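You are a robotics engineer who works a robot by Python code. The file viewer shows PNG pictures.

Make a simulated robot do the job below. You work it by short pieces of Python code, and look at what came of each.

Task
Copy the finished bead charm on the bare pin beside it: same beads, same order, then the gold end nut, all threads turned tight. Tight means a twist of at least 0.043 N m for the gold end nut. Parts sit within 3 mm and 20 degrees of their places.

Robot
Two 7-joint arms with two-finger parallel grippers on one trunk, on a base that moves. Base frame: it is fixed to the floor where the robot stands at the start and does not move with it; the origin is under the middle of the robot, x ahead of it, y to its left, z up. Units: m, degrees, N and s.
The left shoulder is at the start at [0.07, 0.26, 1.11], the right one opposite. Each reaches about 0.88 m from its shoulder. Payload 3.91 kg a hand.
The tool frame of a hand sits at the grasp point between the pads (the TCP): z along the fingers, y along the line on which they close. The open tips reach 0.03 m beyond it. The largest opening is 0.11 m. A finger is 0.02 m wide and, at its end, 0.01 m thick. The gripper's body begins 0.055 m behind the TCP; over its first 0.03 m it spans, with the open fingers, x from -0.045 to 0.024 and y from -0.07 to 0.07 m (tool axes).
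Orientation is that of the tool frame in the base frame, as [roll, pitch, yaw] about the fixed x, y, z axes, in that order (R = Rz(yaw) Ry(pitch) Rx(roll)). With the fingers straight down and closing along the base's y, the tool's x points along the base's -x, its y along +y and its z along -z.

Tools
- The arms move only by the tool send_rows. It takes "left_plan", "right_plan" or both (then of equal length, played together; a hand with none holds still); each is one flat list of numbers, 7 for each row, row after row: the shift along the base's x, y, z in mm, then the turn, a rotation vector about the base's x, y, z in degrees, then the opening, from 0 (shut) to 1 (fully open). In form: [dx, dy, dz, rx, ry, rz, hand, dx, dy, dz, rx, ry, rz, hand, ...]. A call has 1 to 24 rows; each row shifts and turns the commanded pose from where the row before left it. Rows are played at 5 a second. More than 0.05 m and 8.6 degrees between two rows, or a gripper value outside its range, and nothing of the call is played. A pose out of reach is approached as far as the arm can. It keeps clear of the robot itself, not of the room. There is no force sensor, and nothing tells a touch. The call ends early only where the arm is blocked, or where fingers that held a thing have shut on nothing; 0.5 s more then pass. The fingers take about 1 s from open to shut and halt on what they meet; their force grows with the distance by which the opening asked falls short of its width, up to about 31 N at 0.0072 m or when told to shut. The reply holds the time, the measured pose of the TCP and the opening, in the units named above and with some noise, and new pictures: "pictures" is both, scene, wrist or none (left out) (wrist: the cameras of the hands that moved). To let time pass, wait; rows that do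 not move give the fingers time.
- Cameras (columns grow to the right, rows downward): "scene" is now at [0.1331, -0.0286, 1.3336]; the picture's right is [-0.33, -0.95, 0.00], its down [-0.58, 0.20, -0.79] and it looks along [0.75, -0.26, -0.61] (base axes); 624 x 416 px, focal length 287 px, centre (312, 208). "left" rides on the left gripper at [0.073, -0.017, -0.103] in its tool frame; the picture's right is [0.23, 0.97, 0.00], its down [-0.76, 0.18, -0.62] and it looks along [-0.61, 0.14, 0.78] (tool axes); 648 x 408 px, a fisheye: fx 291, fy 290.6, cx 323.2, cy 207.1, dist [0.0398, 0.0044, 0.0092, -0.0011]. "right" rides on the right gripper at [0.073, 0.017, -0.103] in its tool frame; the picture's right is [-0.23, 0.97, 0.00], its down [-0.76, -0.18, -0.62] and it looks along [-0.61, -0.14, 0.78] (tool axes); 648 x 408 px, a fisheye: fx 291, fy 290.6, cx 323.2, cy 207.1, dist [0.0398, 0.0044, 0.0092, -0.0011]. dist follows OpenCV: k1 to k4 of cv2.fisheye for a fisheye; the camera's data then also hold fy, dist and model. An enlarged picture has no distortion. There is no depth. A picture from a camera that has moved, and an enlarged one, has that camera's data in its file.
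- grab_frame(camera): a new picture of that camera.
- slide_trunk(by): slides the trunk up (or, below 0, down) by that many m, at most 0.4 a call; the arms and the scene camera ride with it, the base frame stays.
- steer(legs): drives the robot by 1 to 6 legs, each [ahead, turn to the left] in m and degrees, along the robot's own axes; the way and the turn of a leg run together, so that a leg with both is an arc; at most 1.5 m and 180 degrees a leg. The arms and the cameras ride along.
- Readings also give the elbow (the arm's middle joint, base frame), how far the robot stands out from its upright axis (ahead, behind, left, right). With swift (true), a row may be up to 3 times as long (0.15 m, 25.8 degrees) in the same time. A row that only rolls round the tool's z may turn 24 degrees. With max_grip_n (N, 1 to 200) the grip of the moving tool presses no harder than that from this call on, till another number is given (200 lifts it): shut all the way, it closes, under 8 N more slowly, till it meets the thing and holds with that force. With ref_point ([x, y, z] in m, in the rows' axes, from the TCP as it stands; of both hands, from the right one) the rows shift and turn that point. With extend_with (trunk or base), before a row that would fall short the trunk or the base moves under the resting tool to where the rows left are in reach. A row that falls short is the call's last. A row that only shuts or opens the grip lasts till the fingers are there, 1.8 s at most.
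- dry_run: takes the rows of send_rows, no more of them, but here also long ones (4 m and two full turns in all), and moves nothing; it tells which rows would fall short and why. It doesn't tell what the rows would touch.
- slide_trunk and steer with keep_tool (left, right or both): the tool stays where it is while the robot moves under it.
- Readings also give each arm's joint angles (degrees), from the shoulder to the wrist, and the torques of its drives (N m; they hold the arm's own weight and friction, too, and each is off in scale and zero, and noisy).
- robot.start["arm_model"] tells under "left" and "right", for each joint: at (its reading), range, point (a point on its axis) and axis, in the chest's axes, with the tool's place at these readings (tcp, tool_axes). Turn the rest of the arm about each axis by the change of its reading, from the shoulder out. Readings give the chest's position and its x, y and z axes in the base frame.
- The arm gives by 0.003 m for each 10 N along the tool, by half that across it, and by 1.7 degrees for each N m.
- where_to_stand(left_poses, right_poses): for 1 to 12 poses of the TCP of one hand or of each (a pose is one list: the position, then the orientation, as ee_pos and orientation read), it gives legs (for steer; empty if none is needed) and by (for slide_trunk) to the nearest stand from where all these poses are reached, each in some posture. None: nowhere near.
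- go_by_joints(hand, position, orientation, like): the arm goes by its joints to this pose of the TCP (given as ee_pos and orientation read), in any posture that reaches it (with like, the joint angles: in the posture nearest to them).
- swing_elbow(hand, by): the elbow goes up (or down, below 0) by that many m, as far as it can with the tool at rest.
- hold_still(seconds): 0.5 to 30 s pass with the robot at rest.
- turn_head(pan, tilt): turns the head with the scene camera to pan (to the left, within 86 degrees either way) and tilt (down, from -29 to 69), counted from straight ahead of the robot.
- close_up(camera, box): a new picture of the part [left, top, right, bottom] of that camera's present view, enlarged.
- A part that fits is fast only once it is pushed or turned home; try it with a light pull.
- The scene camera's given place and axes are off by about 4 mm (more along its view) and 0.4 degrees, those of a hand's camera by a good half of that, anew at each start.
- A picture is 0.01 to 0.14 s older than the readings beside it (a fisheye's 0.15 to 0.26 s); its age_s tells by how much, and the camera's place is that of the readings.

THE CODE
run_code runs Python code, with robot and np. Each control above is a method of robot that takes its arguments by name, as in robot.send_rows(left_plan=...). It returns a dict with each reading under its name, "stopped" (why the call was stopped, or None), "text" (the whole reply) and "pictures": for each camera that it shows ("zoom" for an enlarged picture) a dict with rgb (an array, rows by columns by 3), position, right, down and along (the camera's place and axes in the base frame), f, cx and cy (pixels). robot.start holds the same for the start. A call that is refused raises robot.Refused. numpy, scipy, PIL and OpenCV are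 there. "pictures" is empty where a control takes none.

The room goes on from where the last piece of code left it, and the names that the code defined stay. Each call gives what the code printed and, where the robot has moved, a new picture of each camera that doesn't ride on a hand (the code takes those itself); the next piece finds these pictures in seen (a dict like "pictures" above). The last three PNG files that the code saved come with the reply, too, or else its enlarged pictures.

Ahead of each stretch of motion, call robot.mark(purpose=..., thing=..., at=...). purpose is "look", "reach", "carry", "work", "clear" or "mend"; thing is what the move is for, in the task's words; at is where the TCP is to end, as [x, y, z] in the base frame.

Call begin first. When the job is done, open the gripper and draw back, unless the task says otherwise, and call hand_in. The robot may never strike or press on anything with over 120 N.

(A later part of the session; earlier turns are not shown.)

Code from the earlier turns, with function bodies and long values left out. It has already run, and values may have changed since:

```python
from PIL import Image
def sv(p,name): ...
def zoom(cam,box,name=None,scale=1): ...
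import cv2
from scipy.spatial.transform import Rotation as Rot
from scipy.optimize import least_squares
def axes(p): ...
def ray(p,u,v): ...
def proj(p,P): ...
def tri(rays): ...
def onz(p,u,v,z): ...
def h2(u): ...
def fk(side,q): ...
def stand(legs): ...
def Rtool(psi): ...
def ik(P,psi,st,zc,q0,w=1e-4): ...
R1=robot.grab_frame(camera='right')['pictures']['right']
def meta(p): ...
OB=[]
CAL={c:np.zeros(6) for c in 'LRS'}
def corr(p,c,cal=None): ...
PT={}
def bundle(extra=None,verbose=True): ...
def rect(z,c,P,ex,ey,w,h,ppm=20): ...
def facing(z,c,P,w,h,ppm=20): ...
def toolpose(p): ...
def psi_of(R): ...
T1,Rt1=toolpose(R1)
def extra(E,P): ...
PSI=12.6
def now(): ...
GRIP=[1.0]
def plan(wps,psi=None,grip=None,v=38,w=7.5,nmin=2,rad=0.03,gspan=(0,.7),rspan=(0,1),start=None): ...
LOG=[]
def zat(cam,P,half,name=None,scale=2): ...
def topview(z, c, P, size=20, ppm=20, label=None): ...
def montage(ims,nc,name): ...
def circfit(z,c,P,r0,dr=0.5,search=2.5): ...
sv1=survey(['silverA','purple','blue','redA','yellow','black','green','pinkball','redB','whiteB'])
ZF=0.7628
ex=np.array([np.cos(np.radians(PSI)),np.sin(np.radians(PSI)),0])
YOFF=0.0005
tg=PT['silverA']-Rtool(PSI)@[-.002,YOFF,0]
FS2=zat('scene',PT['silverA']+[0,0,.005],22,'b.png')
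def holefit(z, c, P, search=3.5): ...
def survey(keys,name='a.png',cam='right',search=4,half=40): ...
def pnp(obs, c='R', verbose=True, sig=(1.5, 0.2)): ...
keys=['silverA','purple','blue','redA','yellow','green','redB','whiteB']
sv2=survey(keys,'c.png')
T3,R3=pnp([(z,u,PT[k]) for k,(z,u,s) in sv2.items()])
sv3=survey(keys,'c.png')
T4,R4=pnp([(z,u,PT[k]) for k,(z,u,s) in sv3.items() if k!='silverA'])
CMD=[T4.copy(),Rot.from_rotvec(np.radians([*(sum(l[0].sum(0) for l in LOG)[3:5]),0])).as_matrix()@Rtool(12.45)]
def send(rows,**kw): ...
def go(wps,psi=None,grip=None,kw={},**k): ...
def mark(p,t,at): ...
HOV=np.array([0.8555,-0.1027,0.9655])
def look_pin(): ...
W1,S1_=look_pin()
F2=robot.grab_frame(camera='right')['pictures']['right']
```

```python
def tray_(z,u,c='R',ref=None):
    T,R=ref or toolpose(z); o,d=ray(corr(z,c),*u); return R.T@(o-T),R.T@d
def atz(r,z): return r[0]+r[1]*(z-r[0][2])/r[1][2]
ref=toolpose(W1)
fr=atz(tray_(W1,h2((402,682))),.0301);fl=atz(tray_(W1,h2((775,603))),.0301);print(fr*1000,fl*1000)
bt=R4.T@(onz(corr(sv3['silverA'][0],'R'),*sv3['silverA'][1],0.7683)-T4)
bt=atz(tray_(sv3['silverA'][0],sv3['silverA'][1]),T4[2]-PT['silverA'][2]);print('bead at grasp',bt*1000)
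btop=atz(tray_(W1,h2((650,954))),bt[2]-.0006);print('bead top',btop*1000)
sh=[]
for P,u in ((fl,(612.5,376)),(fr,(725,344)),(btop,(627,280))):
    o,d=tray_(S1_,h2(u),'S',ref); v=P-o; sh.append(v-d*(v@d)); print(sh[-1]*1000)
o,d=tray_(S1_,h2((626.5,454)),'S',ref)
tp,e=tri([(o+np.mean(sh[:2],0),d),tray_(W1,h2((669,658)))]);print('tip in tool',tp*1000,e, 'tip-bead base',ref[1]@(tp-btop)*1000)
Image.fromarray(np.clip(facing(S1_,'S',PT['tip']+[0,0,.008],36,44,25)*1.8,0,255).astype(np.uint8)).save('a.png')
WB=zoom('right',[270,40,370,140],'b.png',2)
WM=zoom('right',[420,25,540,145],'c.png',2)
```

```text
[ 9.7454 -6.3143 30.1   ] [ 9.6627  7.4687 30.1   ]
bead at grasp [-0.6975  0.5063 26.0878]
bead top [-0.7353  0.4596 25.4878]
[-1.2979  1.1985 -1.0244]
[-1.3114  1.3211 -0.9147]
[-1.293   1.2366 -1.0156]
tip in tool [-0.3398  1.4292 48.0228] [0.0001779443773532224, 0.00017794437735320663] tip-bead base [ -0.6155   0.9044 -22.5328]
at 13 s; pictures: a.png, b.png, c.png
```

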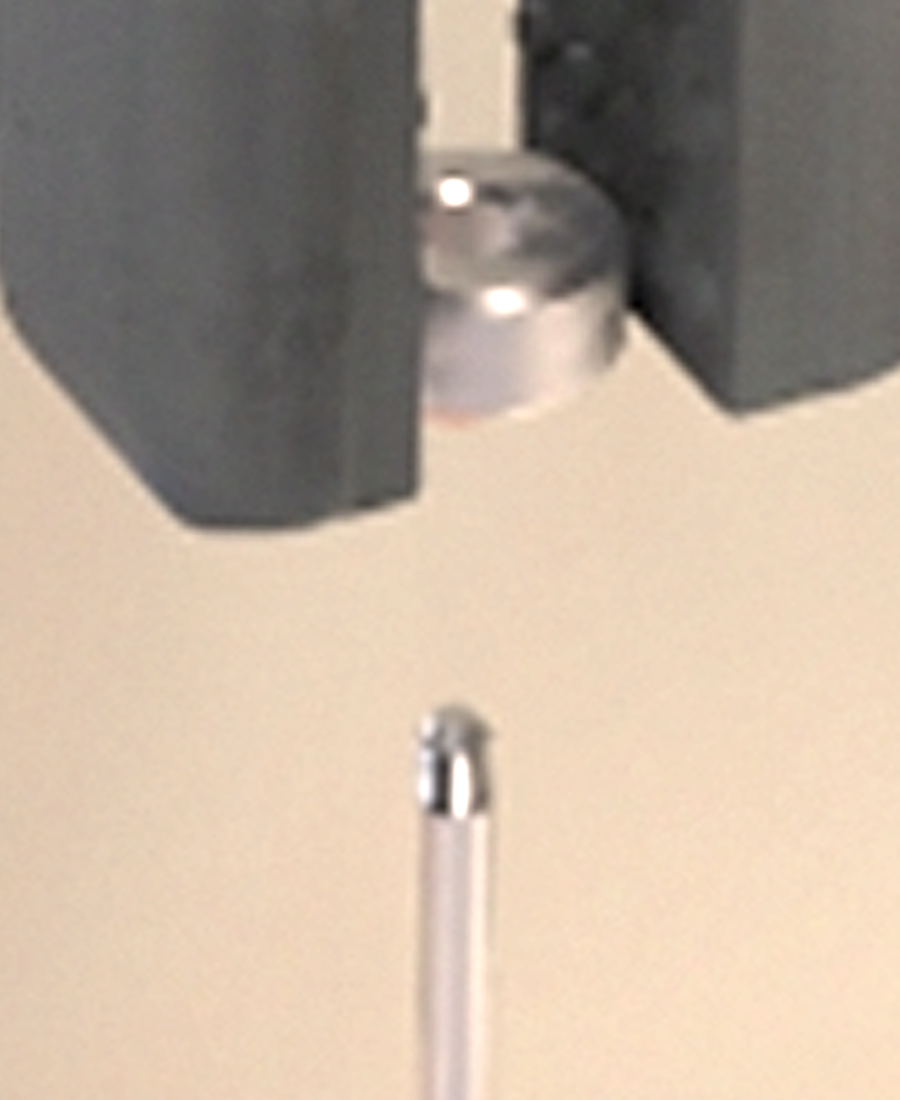

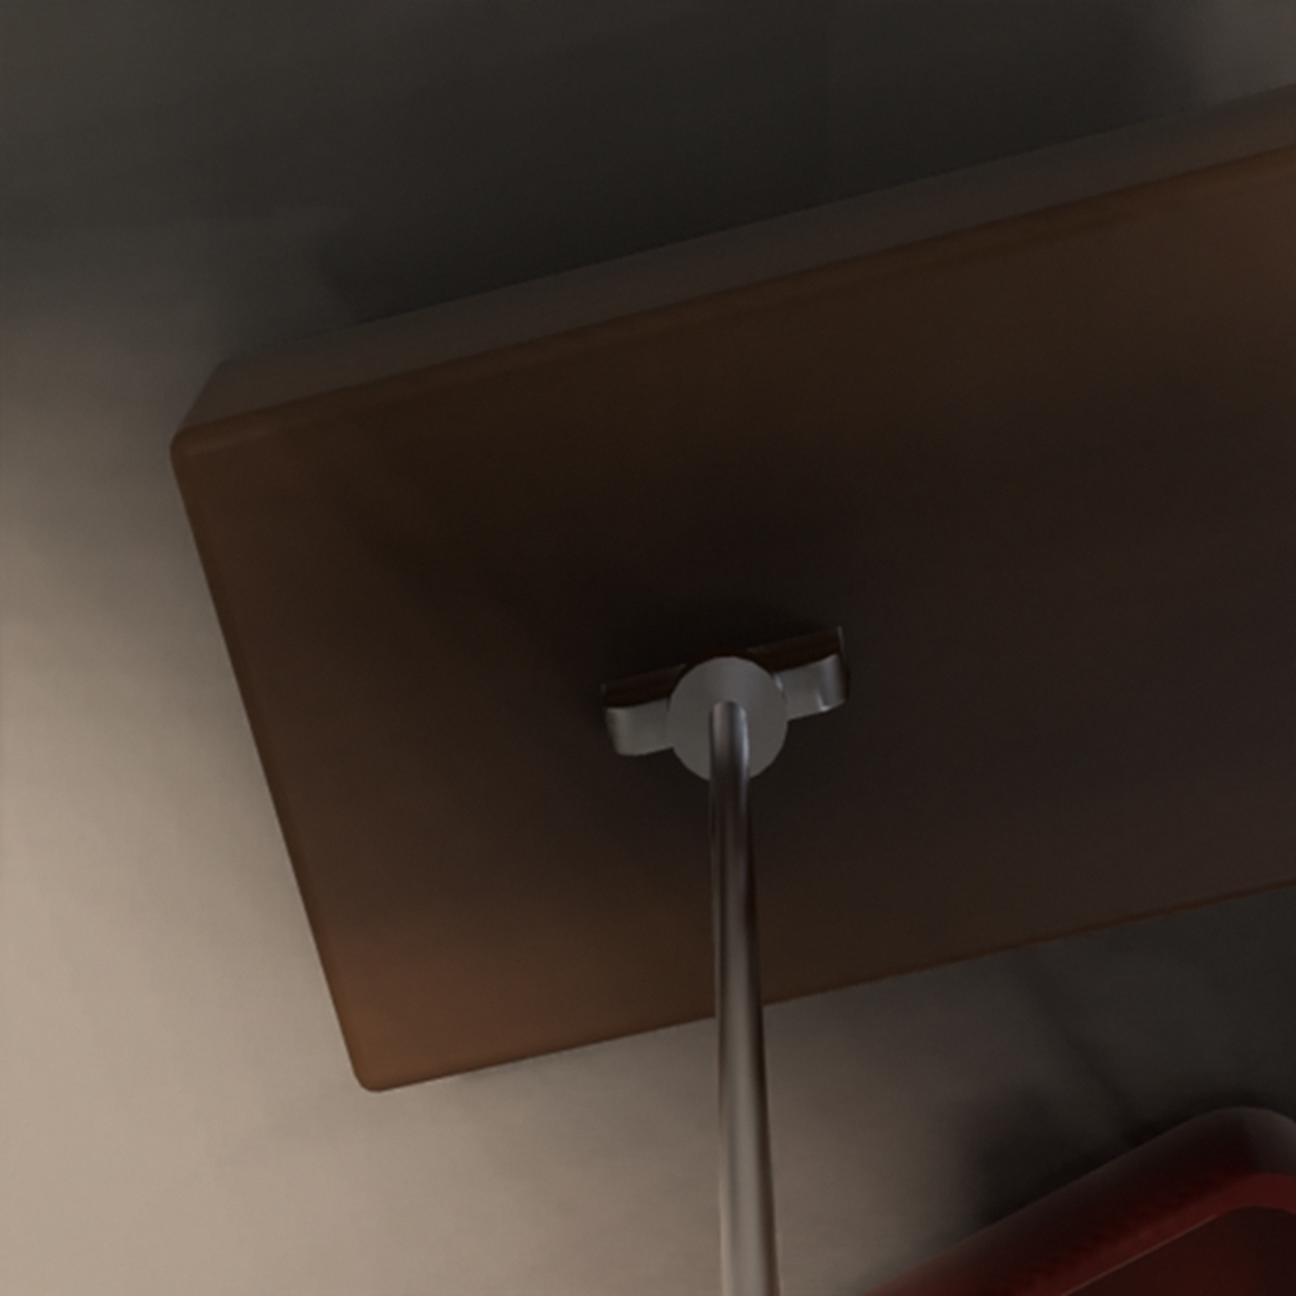

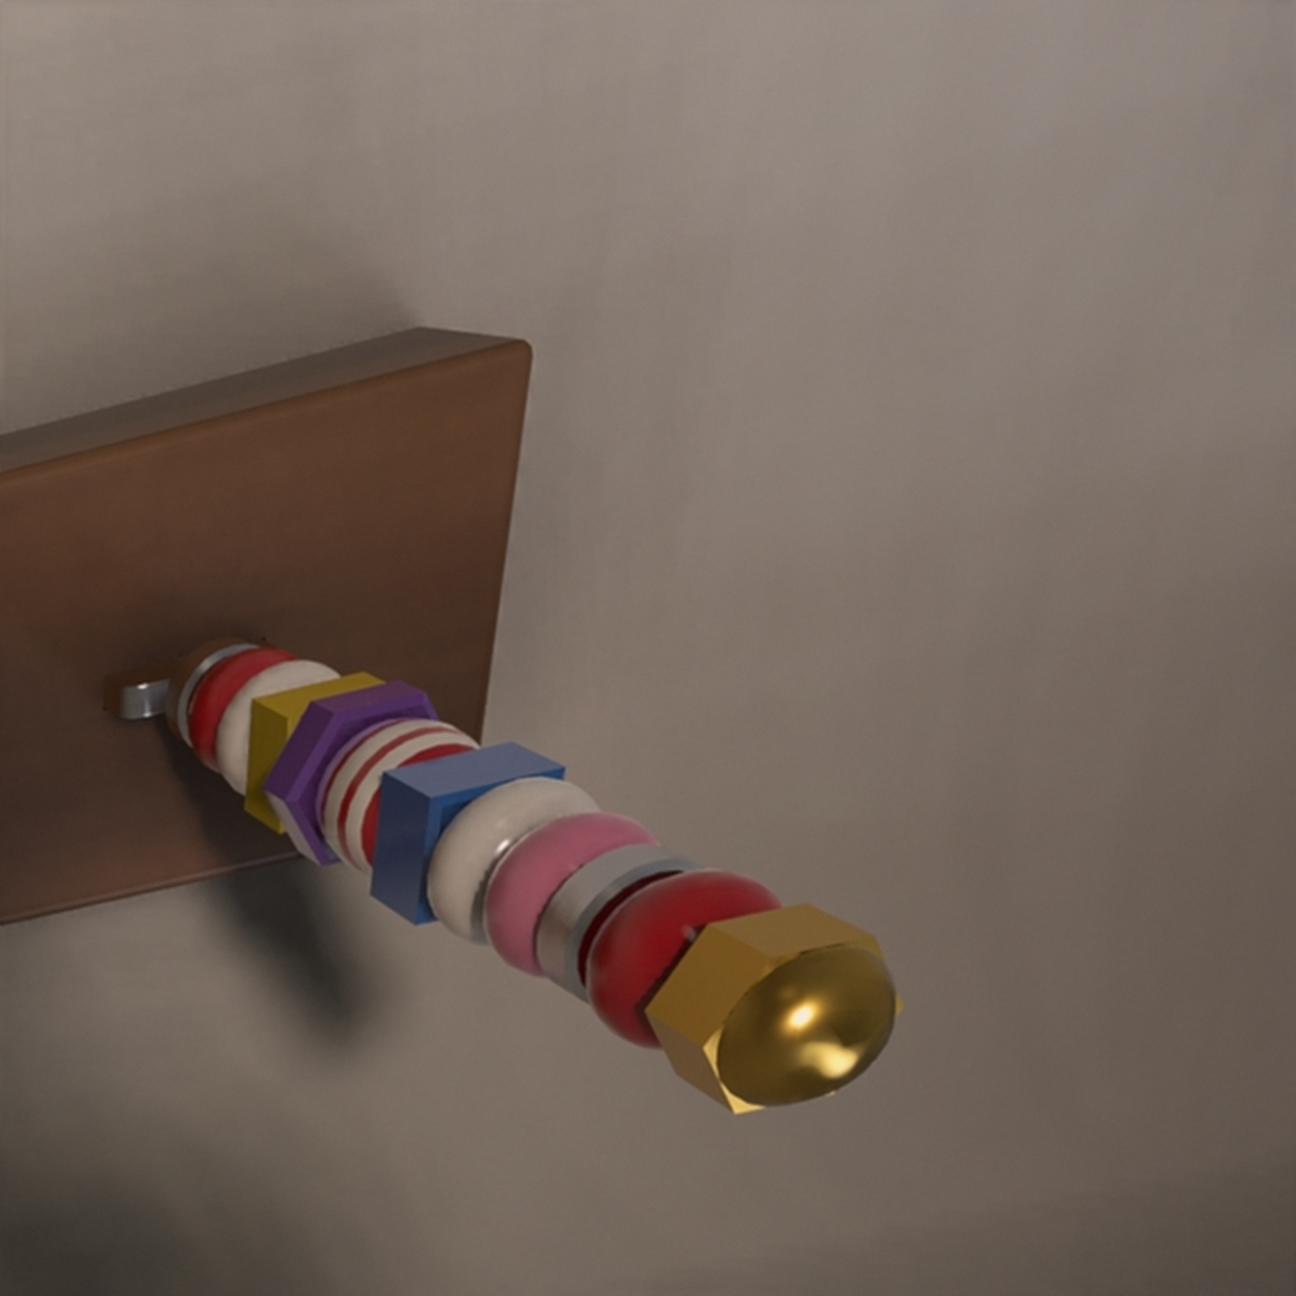

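```python
# landmarks in a local frame (base axes, origin at the pin tip)
Rref=ref[1]; Tref=-Rref@tp
def loc(z,u,h):
    o,d=tray_(z,u); return atz((Tref+Rref@o,Rref@d),h)
LM={'base':(WB,h2((728,718)),-.117),'bc1':(WB,h2((174,440)),-.129),'bc2':(WB,h2((366,1088)),-.129),'bc3':(WM,h2((529,342)),-.129),
    'n1':(WM,h2((645,1011)),-.005),'n2':(WM,h2((708,923)),-.005),'n3':(WM,h2((806,905)),-.005),'b1':(WM,h2((516,743)),-.056),'b2':(WM,h2((417,924)),-.0447),'b3':(WM,h2((371,893)),-.056)}
LP={k:loc(*v) for k,v in LM.items()}
for k in LP: print(k,(LP[k]*1000).round(2))
def bright(p,name,scale=2,g=.75):
    im=p['rgb'].astype(float); im=np.clip(255*(im/np.percentile(im,99.8))**g,0,255).astype(np.uint8)
    Image.fromarray(cv2.resize(im,None,fx=scale,fy=scale,interpolation=cv2.INTER_CUBIC)).save(name)
def posed(z,T,R):
    T0,R0_=toolpose(z); q=dict(z); D=R@R0_.T
    q['position']=T+D@(np.array(z['position'])-T0); q['right'],q['down'],q['along']=(D@axes(z).T).T; return q
def match(tm,im):
    f=lambda a:cv2.GaussianBlur(np.log(a.astype(np.float32)+15),(0,0),1.2)
    g=lambda a:np.dstack([cv2.Sobel(f(a),-1,1,0),cv2.Sobel(f(a),-1,0,1)])
    a,b=g(tm),g(im); s=sum(cv2.matchTemplate(b[...,i].copy(),a[...,i].copy(),cv2.TM_CCORR) for i in range(6))
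    nb=np.sqrt(np.maximum(cv2.matchTemplate((b*b).sum(2),np.ones(a.shape[:2],np.float32),cv2.TM_CCORR),1e-9)); s=s/nb/np.sqrt((a*a).sum())
    j,i=np.unravel_index(s[1:-1,1:-1].argmax(),(s.shape[0]-2,s.shape[1]-2));j+=1;i+=1
    dx=(s[j,i-1]-s[j,i+1])/(2*(s[j,i-1]-2*s[j,i]+s[j,i+1]));dy=(s[j-1,i]-s[j+1,i])/(2*(s[j-1,i]-2*s[j,i]+s[j+1,i]))
    return i+dx-(s.shape[1]-1)/2,j+dy-(s.shape[0]-1)/2,float(s[j,i])
OFF=[CMD[0]-Tref]
def locate(keys=None,verbose=True):
    T,R=now(); Tg=CMD[0]-OFF[0]; ob=[];sc=[]
    for k in keys or LM:
        z=zat('right',LP[k]-Tg+T,45); zp=posed(z,Tg,R); sz=12 if k in('base','bc1','bc2','bc3') else 6
        tm=rect(posed(LM[k][0],Tref,Rref),'R',LP[k],[0,-1,0],[-1,0,0],sz,sz,10); im=rect(zp,'R',LP[k],[0,-1,0],[-1,0,0],sz+12,sz+12,10)
        dx,dy,s=match(tm,im); sc.append((k,round(s,2)))
        if s>.55: ob.append((z,proj(corr(zp,'R'),LP[k]+np.array([-dy,-dx,0])*1e-4),LP[k]+T-Tg))
    if verbose: print(sc)
    T2,R2=pnp(ob,verbose=verbose,sig=(3,.25)); return T2-T+Tg,R2
d=Rref@(tp-btop)
go([CMD[0]+[d[0],d[1],-.015]],v=8)
Tl,Rl=locate(); print('bead bottom rel tip',(Tl+Rl@(btop+[0,0,.006]))*1000)
W2,S2_=look_pin(); bright(W2,'a.png',1)
```

```text
base [   0.29    0.04 -117.  ]
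bc1 [ -17.95  -44.13 -129.  ]
bc2 [  35.54  -32.54 -129.  ]
bc3 [ -58.54  139.61 -129.  ]
n1 [-21.47 102.28  -5.  ]
n2 [-28.34 104.33  -5.  ]
n3 [-29.65 111.38  -5.  ]
b1 [-30.32 113.3  -56.  ]
b2 [-16.43 103.31 -44.7 ]
b3 [-16.16 103.67 -56.  ]
rows 2 stop None t 13.4 CMD [ 0.8549 -0.1018  0.9505] 12.6 cam-cmd [ 2.5  0.1 -2.6] psi 13.08 tilt [ 0.15 -0.01] ee-cmd [ 1.5  1.3 -1.5] gap 0.012 
   q [119.6, 41.6, -131.3, 71.4, -77.5, 27.0, 131.1] tq [14.96, -3.8, 8.12, -3.8, 0.12, 0.05, 0.11] chest z 1.1096
[('base', 0.94), ('bc1', 0.94), ('bc2', 0.98), ('bc3', 0.97), ('n1', 0.94), ('n2', 0.89), ('n3', 0.96), ('b1', 0.85), ('b2', 0.96), ('b3', 0.93)]
pnp T [ 0.8583 -0.1016  0.9491] psi 13.12 tilt [0.19 0.08] corr [ 0.88  0.07  1.19  0.09 -0.04  0.04] res [0.08 0.05 0.03 0.02 0.04 0.05 0.06 0.04 0.06 0.09]
bead bottom rel tip [0.9998 0.0626 2.7205]
at 13 s; pictures: scene, b.png, a.png
```

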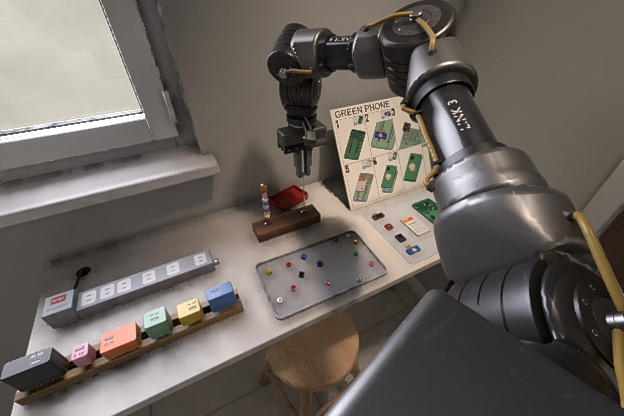

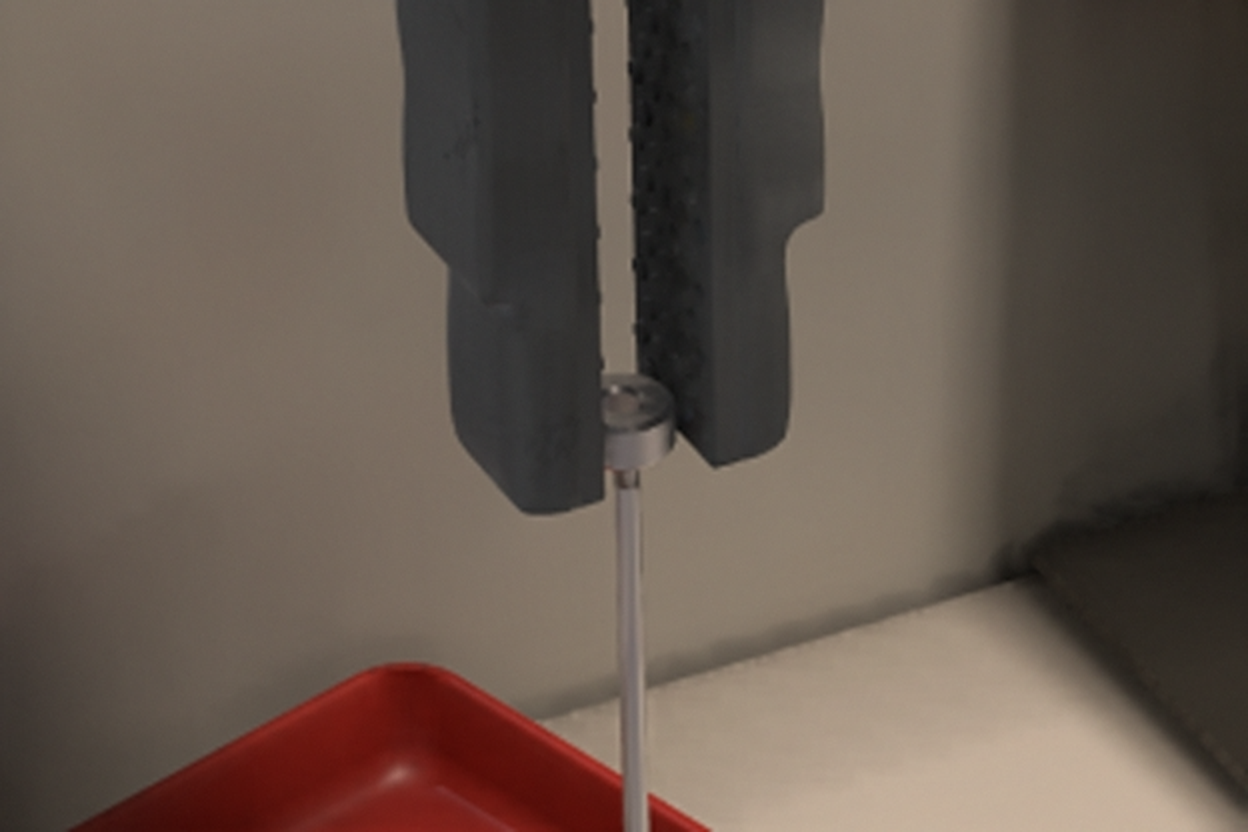

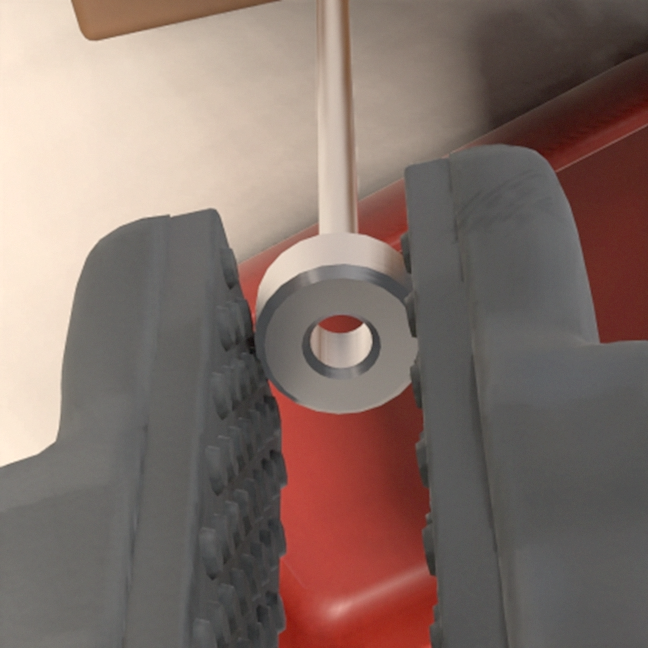

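```python
send([[-.9,-.05,-1.5,0,0,0,0],[-.1,0,-3,0,0,0,0],[0,0,-4,0,0,0,0],[0,0,-4,0,0,0,0]])
Tl,Rl=locate(); print('bead bottom rel tip',(Tl+Rl@(btop+[0,0,.006]))*1000)
W2,S2_=look_pin(); bright(W2,'a.png',2)
print(proj(corr(posed(W2,Tl,Rl),'R'),[0,0,0])*2+.5,proj(corr(posed(W2,Tl,Rl),'R'),Tl+Rl@btop)*2+.5)
```

```text
rows 4 stop None t 14.6 CMD [ 0.8539 -0.1018  0.938 ] 12.6 cam-cmd [ 1.2  1.1 -2.9] psi 12.97 tilt [0.06 0.03] ee-cmd [ 0.1  1.7 -2. ] gap 0.012 
   q [118.3, 42.5, -130.6, 72.8, -76.4, 25.6, 132.3] tq [14.93, -3.87, 8.19, -3.59, 0.09, 0.03, 0.12] chest z 1.1096
[('base', 0.88), ('bc1', 0.92), ('bc2', 0.98), ('bc3', 0.96), ('n1', 0.86), ('n2', 0.75), ('n3', 0.95), ('b1', 0.86), ('b2', 0.9), ('b3', 0.91)]
pnp T [ 0.8543 -0.1002  0.9355] psi 13.11 tilt [0.3  0.18] corr [-0.72  0.51  0.44  0.15 -0.25  0.15] res [0.22 0.03 0.07 0.05 0.1  0.03 0.05 0.13 0.14 0.17]
bead bottom rel tip [ -1.5459   0.4998 -10.519 ]
[698.2848 524.1351] [710.474  417.3636]
at 15 s; pictures: scene, b.png, a.png
```

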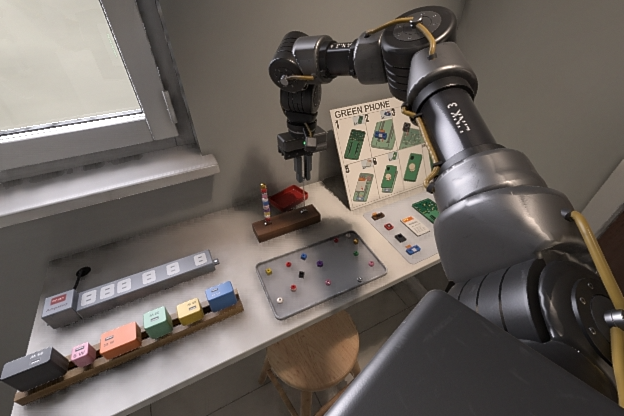

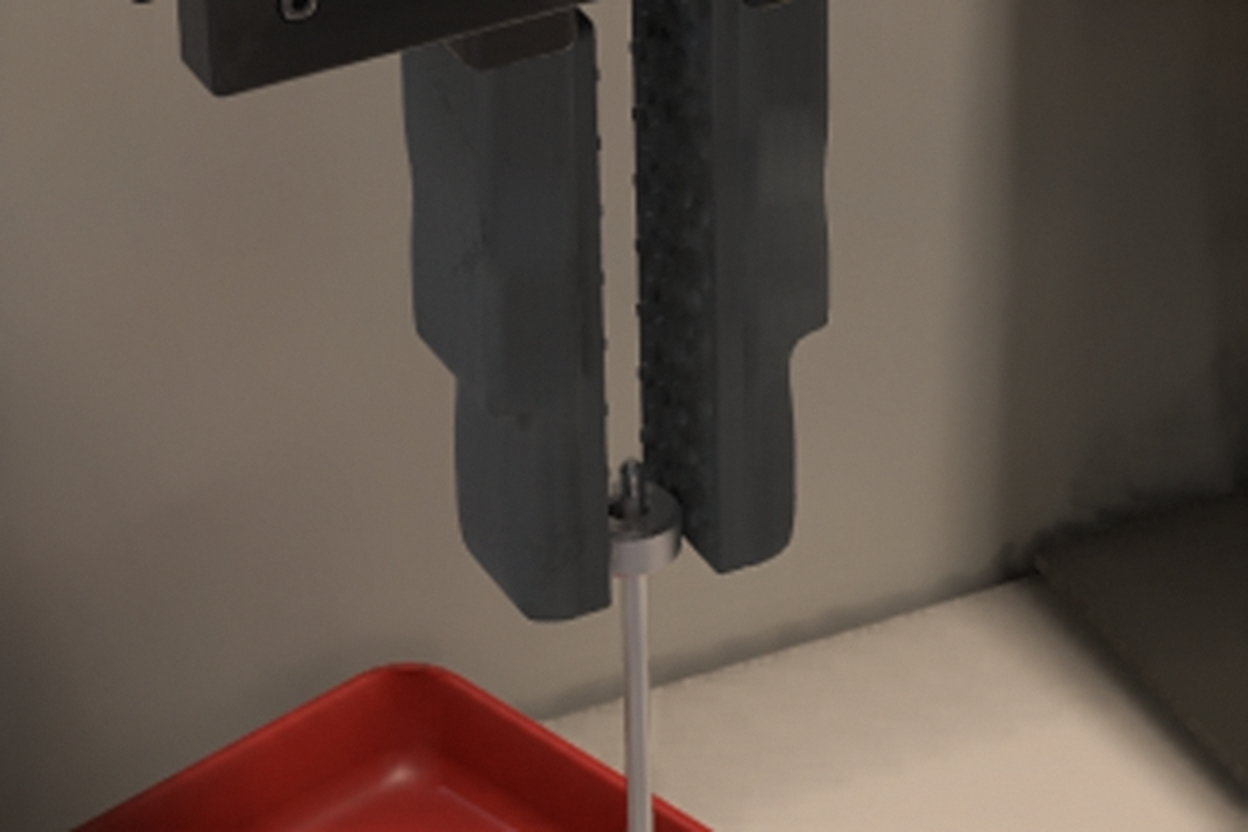

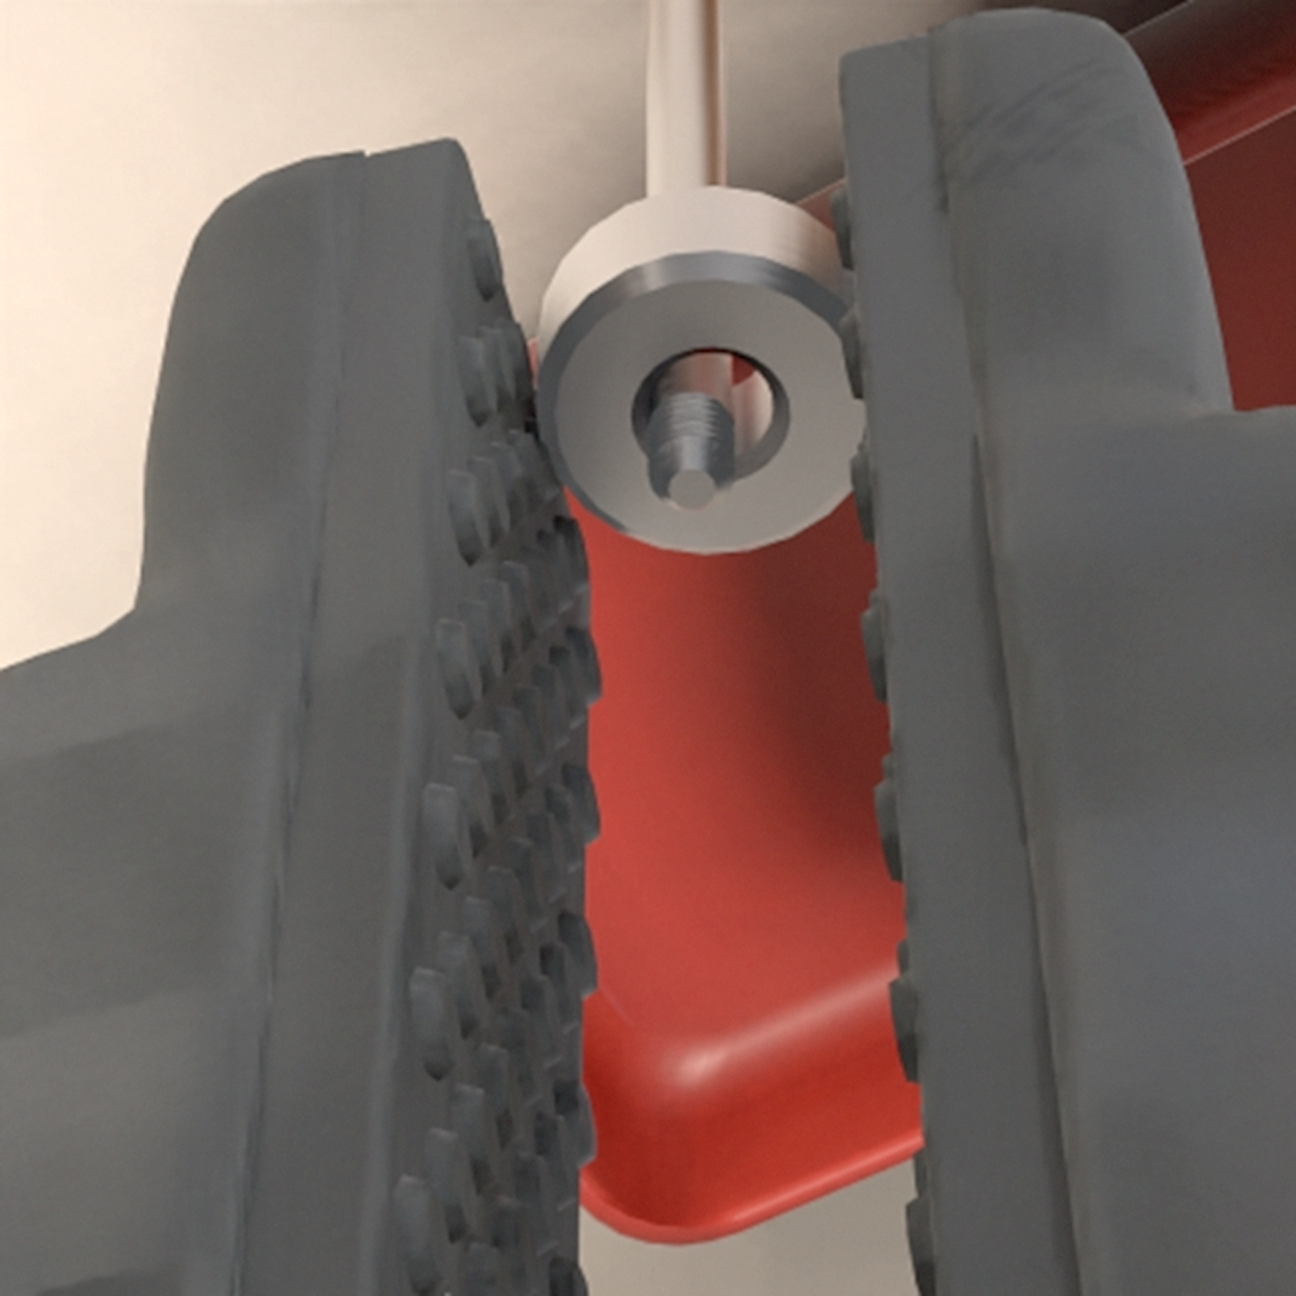

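```python
send([[.6,-.3,-5,0,0,0,0],[.4,-.1,-9,0,0,0,0],[0,0,-6,0,0,0,0]])
Tl,Rl=locate(); print('bead bottom rel tip',(Tl+Rl@(btop+[0,0,.006]))*1000)
mark('clear','silver spacer bead',CMD[0])
send([[0,0,0,0,0,0,.235]])
Tl,Rl=locate(); print('bead bottom rel tip',(Tl+Rl@(btop+[0,0,.006]))*1000)
W2,S2_=look_pin(); bright(W2,'a.png',1)
print(proj(corr(posed(W2,Tl,Rl),'R'),[0,0,0]))
def stack(name='c.png'):
    z=zoom('scene',[250,170,325,220]); bright(z,name,2,.9); return z
stack()
```

```text
rows 3 stop None t 15.5 CMD [ 0.8549 -0.1022  0.918 ] 12.6 cam-cmd [ 1.2  0.7 -0.8] psi 12.95 tilt [-0.02  0.05] ee-cmd [ 1.   1.1 -0.9] gap 0.012 
   q [116.1, 42.9, -130.1, 72.8, -74.8, 24.3, 132.8] tq [15.27, -3.59, 8.43, -3.29, 0.11, 0.05, 0.12] chest z 1.1096
[('base', 0.73), ('bc1', 0.91), ('bc2', 0.97), ('bc3', 0.97), ('n1', 0.76), ('n2', 0.7), ('n3', 0.87), ('b1', 0.84), ('b2', 0.84), ('b3', 0.87)]
pnp T [ 0.8557 -0.1009  0.9223] psi 13.09 tilt [0.29 0.2 ] corr [-0.42  0.59  5.1   0.14 -0.31  0.14] res [0.11 0.08 0.07 0.06 0.14 0.07 0.12 0.08 0.11 0.12]
bead bottom rel tip [ -0.2489   0.1974 -25.8598]
rows 1 stop None t 16.1 CMD [ 0.8549 -0.1022  0.918 ] 12.6 cam-cmd [ 1.5  0.8 -1.1] psi 12.95 tilt [-0.02  0.08] ee-cmd [ 1.3  1.2 -1.2] gap 0.026 
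   q [116.1, 42.9, -130.1, 72.8, -74.8, 24.3, 132.7] tq [14.88, -4.47, 7.88, -3.64, 0.05, 0.09, 0.1] chest z 1.1096
[('base', 0.27), ('bc1', 0.89), ('bc2', 0.98), ('bc3', 0.97), ('n1', 0.73), ('n2', 0.71), ('n3', 0.79), ('b1', 0.85), ('b2', 0.77), ('b3', 0.88)]
pnp T [ 0.8564 -0.1009  0.9166] psi 13.10 tilt [0.32 0.29] corr [-0.07  0.53 -0.23  0.22 -0.34  0.14] res [0.04 0.02 0.04 0.13 0.09 0.08 0.12 0.17 0.15]
bead bottom rel tip [  0.1189   0.1881 -31.1949]
[346.2294 259.5313]
at 16 s; pictures: scene, b.png, a.png, c.png
```

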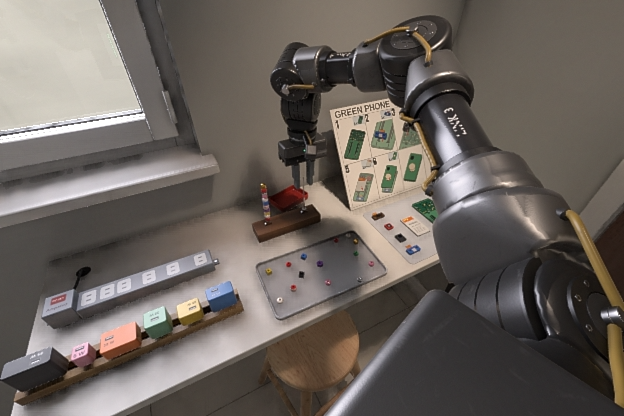

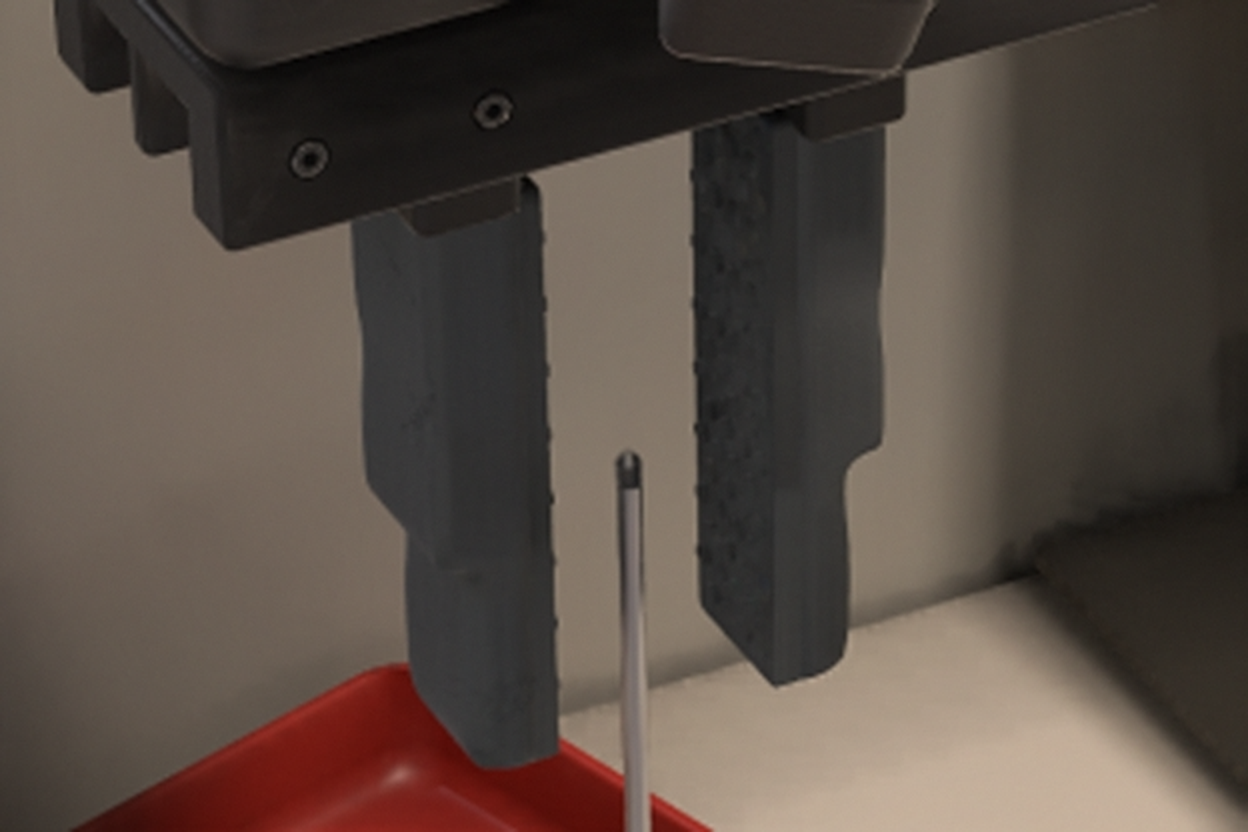

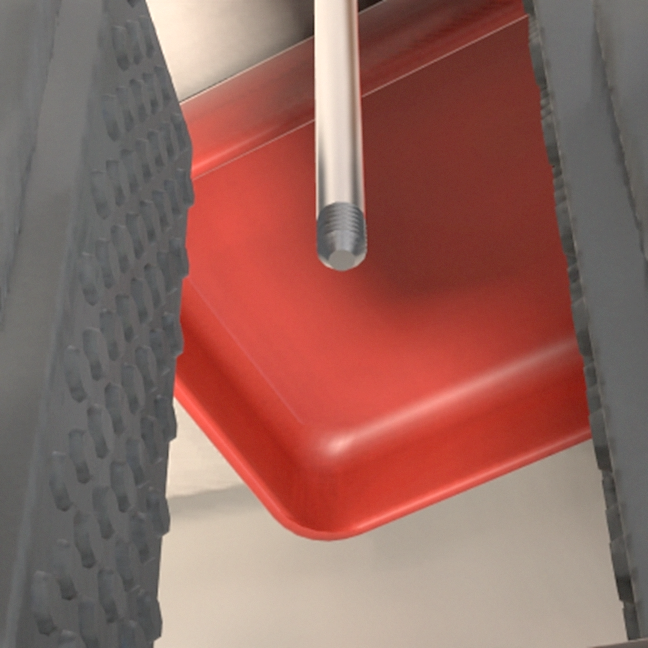

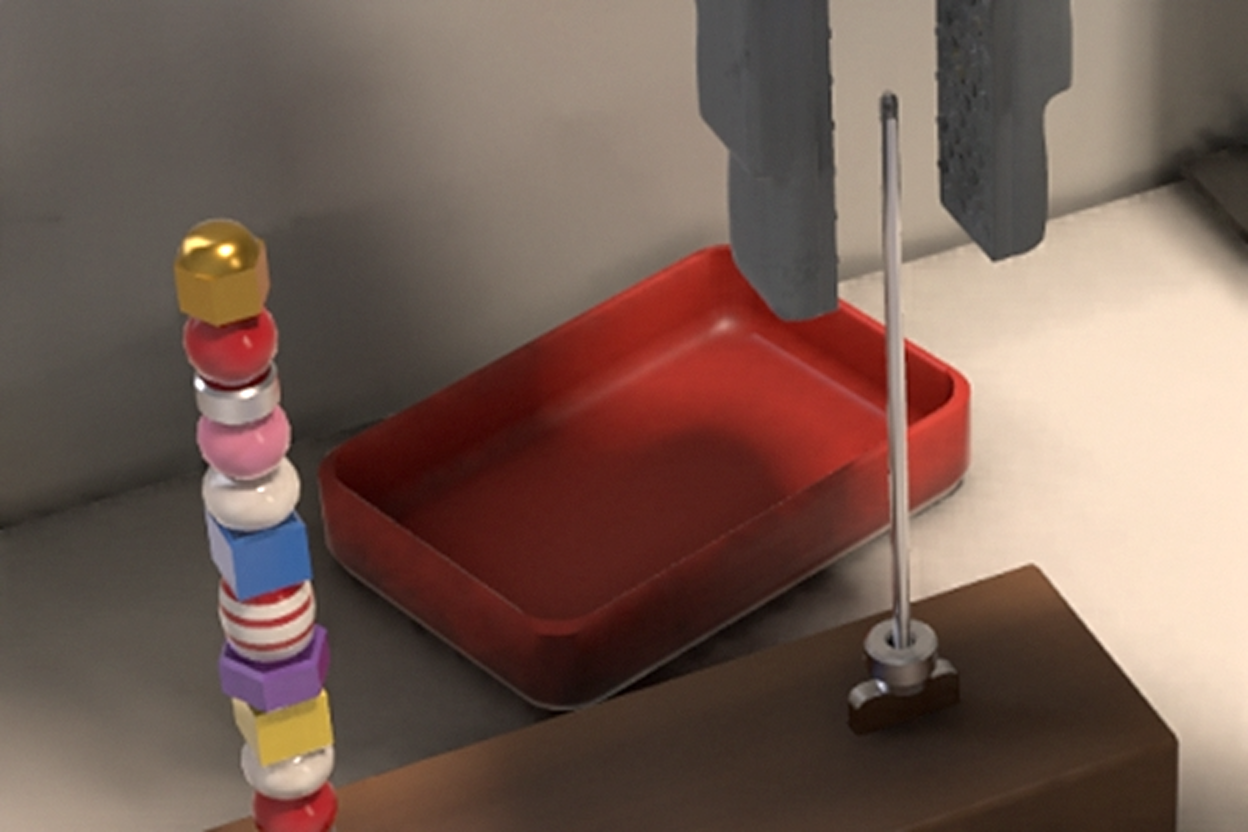

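```python
for k,(z,u,s) in sv2.items(): OB.append(('R',z,k,u,1.0))
HT=dict(silverA=6,silverB=6,whiteA=9,whiteB=9,pinkflat=9,purple=8,stripe=14,black=12,blue=12,yellow=12,redA=12,redB=12,green=12,pinkball=12)
def bundle2():
    names=sorted({o[2] for o in OB}); sk=lambda o:(o[0],)+tuple(np.round(o[1]['position'],4)); st=sorted({sk(o) for o in OB}); ns=len(st)
    x0=np.r_[CAL['L'],CAL['R'],CAL['S'],np.zeros(6*ns),np.concatenate([PT[n]*1000 for n in names])]
    A=np.array([axes(o[1]) for o in OB]);O=np.array([o[1]['position'] for o in OB])*1000
    ci=np.array(['LRS'.index(o[0]) for o in OB]);ni=np.array([names.index(o[2]) for o in OB]);si=np.array([st.index(sk(o)) for o in OB])
    F=np.array([o[1]['f'] for o in OB])[:,None];C=np.array([[o[1]['cx'],o[1]['cy']] for o in OB]);U=np.array([o[3] for o in OB]);Sg=np.array([o[4] for o in OB])[:,None]*.6
    s1=st.index(sk(('R',R1))); A1_=axes(R1);O1=np.array(R1['position'])*1000
    def f(x):
        E=x[:18].reshape(3,6);D=x[18:18+6*ns].reshape(-1,6);P=x[18+6*ns:].reshape(-1,3)
        Rd=Rot.from_rotvec(np.radians(D[:,3:])).as_matrix();Rm=Rot.from_rotvec(np.radians(E[:,3:])).as_matrix()
        c=np.einsum('nij,nj->ni',A,P[ni]-O)-D[si,:3]; c=np.einsum('nji,nj->ni',Rd[si],c)-E[ci,:3]; c=np.einsum('nji,nj->ni',Rm[ci],c)
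        res=((C+F*c[:,:2]/c[:,2:])-U)/Sg
        pr=E/np.array([[2,2,2,.2,.2,.2],[2,2,2,.2,.2,.2],[4,4,6,.4,.4,.4]])
        pd=D/np.array([[.5]*3+[.03]*3 if s[0]=='S' else [1.2]*3+[.12]*3 for s in st])
        Pd=dict(zip(names,P)); fl=np.array([Pd[k][2]-HT[k] for k in HT])
        Pf={k:O1+A1_.T@(Rd[s1].T@(A1_@(Pd[k]-O1)-D[s1,:3])) for k in names if k[:2]=='f_'}; f.Pf=Pf
        return np.r_[res.ravel(),pr.ravel(),pd.ravel(),(fl-fl.mean())/.15,extra(E,Pf)]
    s=least_squares(f,x0,loss='soft_l1',f_scale=2); f(s.x); sd=np.sqrt(np.diag(np.linalg.inv(s.jac.T@s.jac)))
    print('rms',np.sqrt((s.fun[:2*len(OB)]**2).mean()))
    for i,c in enumerate('LRS'): print(c,s.x[6*i:6*i+6].round(2),sd[6*i:6*i+6].round(2))
    for i,q in enumerate(st): print(q[0],np.array(q[1:]),s.x[18+6*i:24+6*i].round(2))
    P=dict(zip(names,s.x[18+6*ns:].reshape(-1,3)/1000))
    for n in names: print(n,P[n],((P[n]-PT[n])*1000).round(1), round(P[n][2]*1000-HT[n]+.6,2) if n in HT else '')
    for k in f.Pf: print(k,Rt1.T@(f.Pf[k]-T1*1000))
    return P,s.x[:18].reshape(3,6)
Pn,En=bundle2()
```

```text
rms 0.7727178210151957
L [-0.34  0.89 -1.7  -0.04 -0.1  -0.01] [1.31 1.45 1.59 0.12 0.12 0.12]
R [-2.16 -1.12  2.23  0.12 -0.07  0.19] [0.45 1.1  1.35 0.1  0.08 0.06]
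S [-1.   -0.79 -3.53  0.15 -0.19  0.07] [1.22 1.6  1.63 0.08 0.09 0.07]
L [0.5149 0.2192 1.2228] [-0.12  0.32 -0.58 -0.01 -0.03 -0.01]
R [ 0.403  -0.2773  1.2275] [-0.64 -0.33  0.49 -0.05  0.03 -0.01]
R [ 0.6037 -0.0165  1.2278] [ 0.08 -0.04  0.61  0.04 -0.04  0.1 ]
R [ 0.6579 -0.1039  0.8959] [-0.34  0.67 -0.37 -0.02 -0.17  0.04]
R [ 0.6599 -0.1061  0.9254] [ 0.89 -0.59  0.07  0.07  0.19 -0.12]
S [ 0.1331 -0.0286  1.3336] [-0.12 -0.08 -0.02  0.   -0.    0.  ]
S [0.2425 0.0322 1.3291] [-0.04 -0.03 -0.08  0.   -0.   -0.01]
S [0.2427 0.0326 1.3298] [ 0.15  0.1   0.08 -0.    0.    0.01]
bc_bot [ 0.8372 -0.1458  0.759 ] [-0.6  1.  -0.7] 
bc_top [ 0.8374 -0.1457  0.787 ] [-0.6  0.9 -0.7] 
black [ 0.6585 -0.0475  0.7741] [-0.7  0.5  0.1] 762.72
blue [ 0.7112 -0.0655  0.7741] [-0.7  0.7 -0. ] 762.69
f_lf [0.6571 0.0577 1.0939] [ 0.7 -0.2 -0.7] 
f_ln [0.6404 0.0484 1.094 ] [ 0.7 -0.2 -0.7] 
f_rf [ 0.7114 -0.0395  1.0939] [ 0.6 -0.3 -0.8] 
f_rn [ 0.6946 -0.0489  1.0939] [ 0.5 -0.3 -0.8] 
green [ 0.6872 -0.1975  0.774 ] [-0.1  0.8 -0.6] 762.62
pinbase [ 0.8551 -0.1017  0.7994] [-0.7  0.8 -0.6] 
pinkball [ 0.6465 -0.2222  0.7742] [ 0.1  0.5 -0.9] 762.76
pinkflat [ 0.6226 -0.1026  0.7711] [-0.4  0.6 -0.1] 762.65
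purple [ 0.6805 -0.0992  0.7701] [-0.5  0.6 -0.1] 762.7
redA [ 0.6967 -0.0236  0.7741] [-0.6  0.6  0.2] 762.68
redB [ 0.745  -0.163   0.7741] [-0.2  0.9 -0.5] 762.72
silverA [ 0.7341 -0.1054  0.7682] [-0.6  0.9 -0.1] 762.78
silverB [ 0.6126 -0.1781  0.7682] [-0.2  0.6 -0.6] 762.81
stripe [ 0.6251 -0.0209  0.7761] [-0.5  0.5  0.2] 762.73
tip [ 0.855  -0.1018  0.916 ] [-0.5  0.5 -0.9] 
whiteA [0.6036 0.0138 0.771 ] [-0.6  0.5  0.6] 762.58
whiteB [ 0.7532 -0.2007  0.771 ] [-0.2  1.  -0.6] 762.64
yellow [0.6872 0.0271 0.7742] [-1.   0.5  0.6] 762.79
f_lf [-9.5642 55.7354 30.2692]
f_ln [ 9.5268 55.7353 30.2434]
f_rf [ -9.6875 -55.5817  30.2382]
f_rn [  9.6023 -55.621   30.2541]
at 16 s; pictures: none, as the robot has not moved
```

```python
PT.update(Pn)
for i,c in enumerate('LRS'): CAL[c]=En[i]
ZF=0.7627; FZ=.03025
T4n,R4n=pnp([(z,u,PT[k]) for k,(z,u,s) in sv3.items() if k!='silverA'])
TOFF=[T4-T4n]; print('cmd - map',TOFF[0]*1000)
bt=atz(tray_(sv3['silverA'][0],sv3['silverA'][1]),T4n[2]-PT['silverA'][2]);print('bead',bt*1000)
fr=atz(tray_(W1,h2((402,682))),FZ);fl=atz(tray_(W1,h2((775,603))),FZ);print(fr*1000,fl*1000); YOFF=(fr[1]+fl[1])/2
sh=[]
for P,u in ((fl,(612.5,376)),(fr,(725,344))):
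    o,d=tray_(S1_,h2(u),'S',ref); v=P-o; sh.append(v-d*(v@d))
o,d=tray_(S1_,h2((626.5,454)),'S',ref)
tp,e=tri([(o+np.mean(sh,0),d),tray_(W1,h2((669,658)))]);print('tip in tool',tp*1000,e)
Tref=-Rref@tp; LM.pop('base',None); LP={k:loc(*v) for k,v in LM.items()}; OFF=[HOV-Tref]; print(OFF)
Tl,Rl=locate(); print('local',Tl*1000,'off',CMD[0]-Tl)
o,d=tray_(W2,(341.5,259.5)); print('tip now',atz((Tl+Rl@o,Rl@d),0)*1000)
LEFT=[k for k in HT if k!='silverA']
def settle(rows,n=2): return np.vstack([rows]+[[0,0,0,0,0,0,rows[-1][6]]]*n)
def go(wps,psi=None,grip=None,kw={},hold=2,**k):
    rows=settle(plan(wps,psi,grip,start=tuple(CMD),**k),hold)
    if len(rows)>7:
        t=robot.dry_run(right_plan=[float(x) for x in rows.ravel()])['text']
        if 'every row is in reach' not in t: raise RuntimeError(t)
    return send(rows,**kw)
def tray_fix(k,name='c.png',skip=()):
    s=survey([q for q in LEFT if q not in skip],name,search=5)
    T,R=pnp([(z,u,PT[q]) for q,(z,u,sc) in s.items() if sc>.42])
    print('cmd-map',((CMD[0]-T)*1000).round(2),'bead in tool',(R.T@(PT[k]-T)*1000).round(2),'tips above floor',round((T[2]-FZ-ZF)*1000,2))
    return T,R,s
def reach(k,thing,psi,h,dx=0,grip=.235,dy=0):
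    tg=PT[k]-Rtool(psi)@[dx,YOFF+dy,0]; tg[2]=ZF+FZ+h; tg=tg+TOFF[0]
    mark('reach',thing,[tg[0],tg[1],ZF+FZ+.002])
    a=CMD[0]-ex*.04+[0,0,.008]
    return go([a,np.r_[tg[:2],max(tg[2]+.04,.86)],tg],psi,grip,rad=.035,rspan=(.25,.85),v=34)
reach('redA','red ball bead',32,.003)
T,R,s=tray_fix('redA')
bright(zat('right',PT['redA'],55),'a.png',1)
```

```text
pnp T [ 0.7331 -0.1052  0.7941] psi 12.41 tilt [ 0.22 -0.14] corr [ 0.22 -0.67  0.69 -0.1  -0.04 -0.1 ] res [0.03 0.03 0.05 0.03 0.02 0.03 0.01]
cmd - map [ 0.6463 -1.3331  0.2876]
bead [-0.7017 -0.0284 25.9461]
[ 9.5763 -6.9018 30.25  ] [ 9.5079  6.8914 30.25  ]
tip in tool [-0.4564  0.9159 48.156 ] [0.00020338919930662407, 0.00020338919930656287]
[array([ 0.8557, -0.1016,  0.9173])]
[('bc1', 0.9), ('bc2', 0.98), ('bc3', 0.97), ('n1', 0.75), ('n2', 0.71), ('n3', 0.8), ('b1', 0.86), ('b2', 0.78), ('b3', 0.89)]
pnp T [ 0.8562 -0.101   0.9166] psi 13.12 tilt [0.36 0.36] corr [-0.2   0.5  -0.31  0.29 -0.38  0.17] res [0.04 0.06 0.06 0.12 0.09 0.06 0.15 0.15 0.15]
local [-1.0314 -0.1471  0.3423] off [ 0.8559 -0.1021  0.9177]
tip now [-0.0759 -0.4418  0.    ]
rows 12 stop None t 18.6 CMD [ 0.6973 -0.0249  0.7962] 32.0 cam-cmd [ 0.2  0.7 -0.6] psi 32.04 tilt [ 0.01 -0.31] ee-cmd [0.7 0.9 0.2] gap 0.026 
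   q [103.4, 44.0, -122.5, 110.2, -65.4, 1.3, 150.8] tq [13.77, -0.65, 8.84, 0.02, 0.04, 0.1, 0.13] chest z 1.11
   whiteA [0.47 0.6 ] 0.78
   whiteB [0.32 1.16] 0.45
   purple [0.45 0.74] 0.6
   stripe [0.62 0.54] 0.65
   black [0.59 0.61] 0.51
   blue [0.28 0.61] 0.72
   yellow [0.33 0.28] 1.15
   redA [0.4  0.47] 0.53
   redB [0.2  1.05] 0.55
   green [0.5  1.03] 0.43
pnp T [ 0.6969 -0.0248  0.796 ] psi 32.01 tilt [ 0.14 -0.31] corr [-0.62 -0.61  0.35  0.   -0.13 -0.03] res [0.14 0.09 0.03 0.05 0.08 0.07 0.1  0.07 0.02 0.03]
cmd-map [ 0.41 -0.05  0.2 ] bead in tool [-0.5   1.34 21.94] tips above floor 3.08
at 19 s; pictures: scene, c.png, a.png
```

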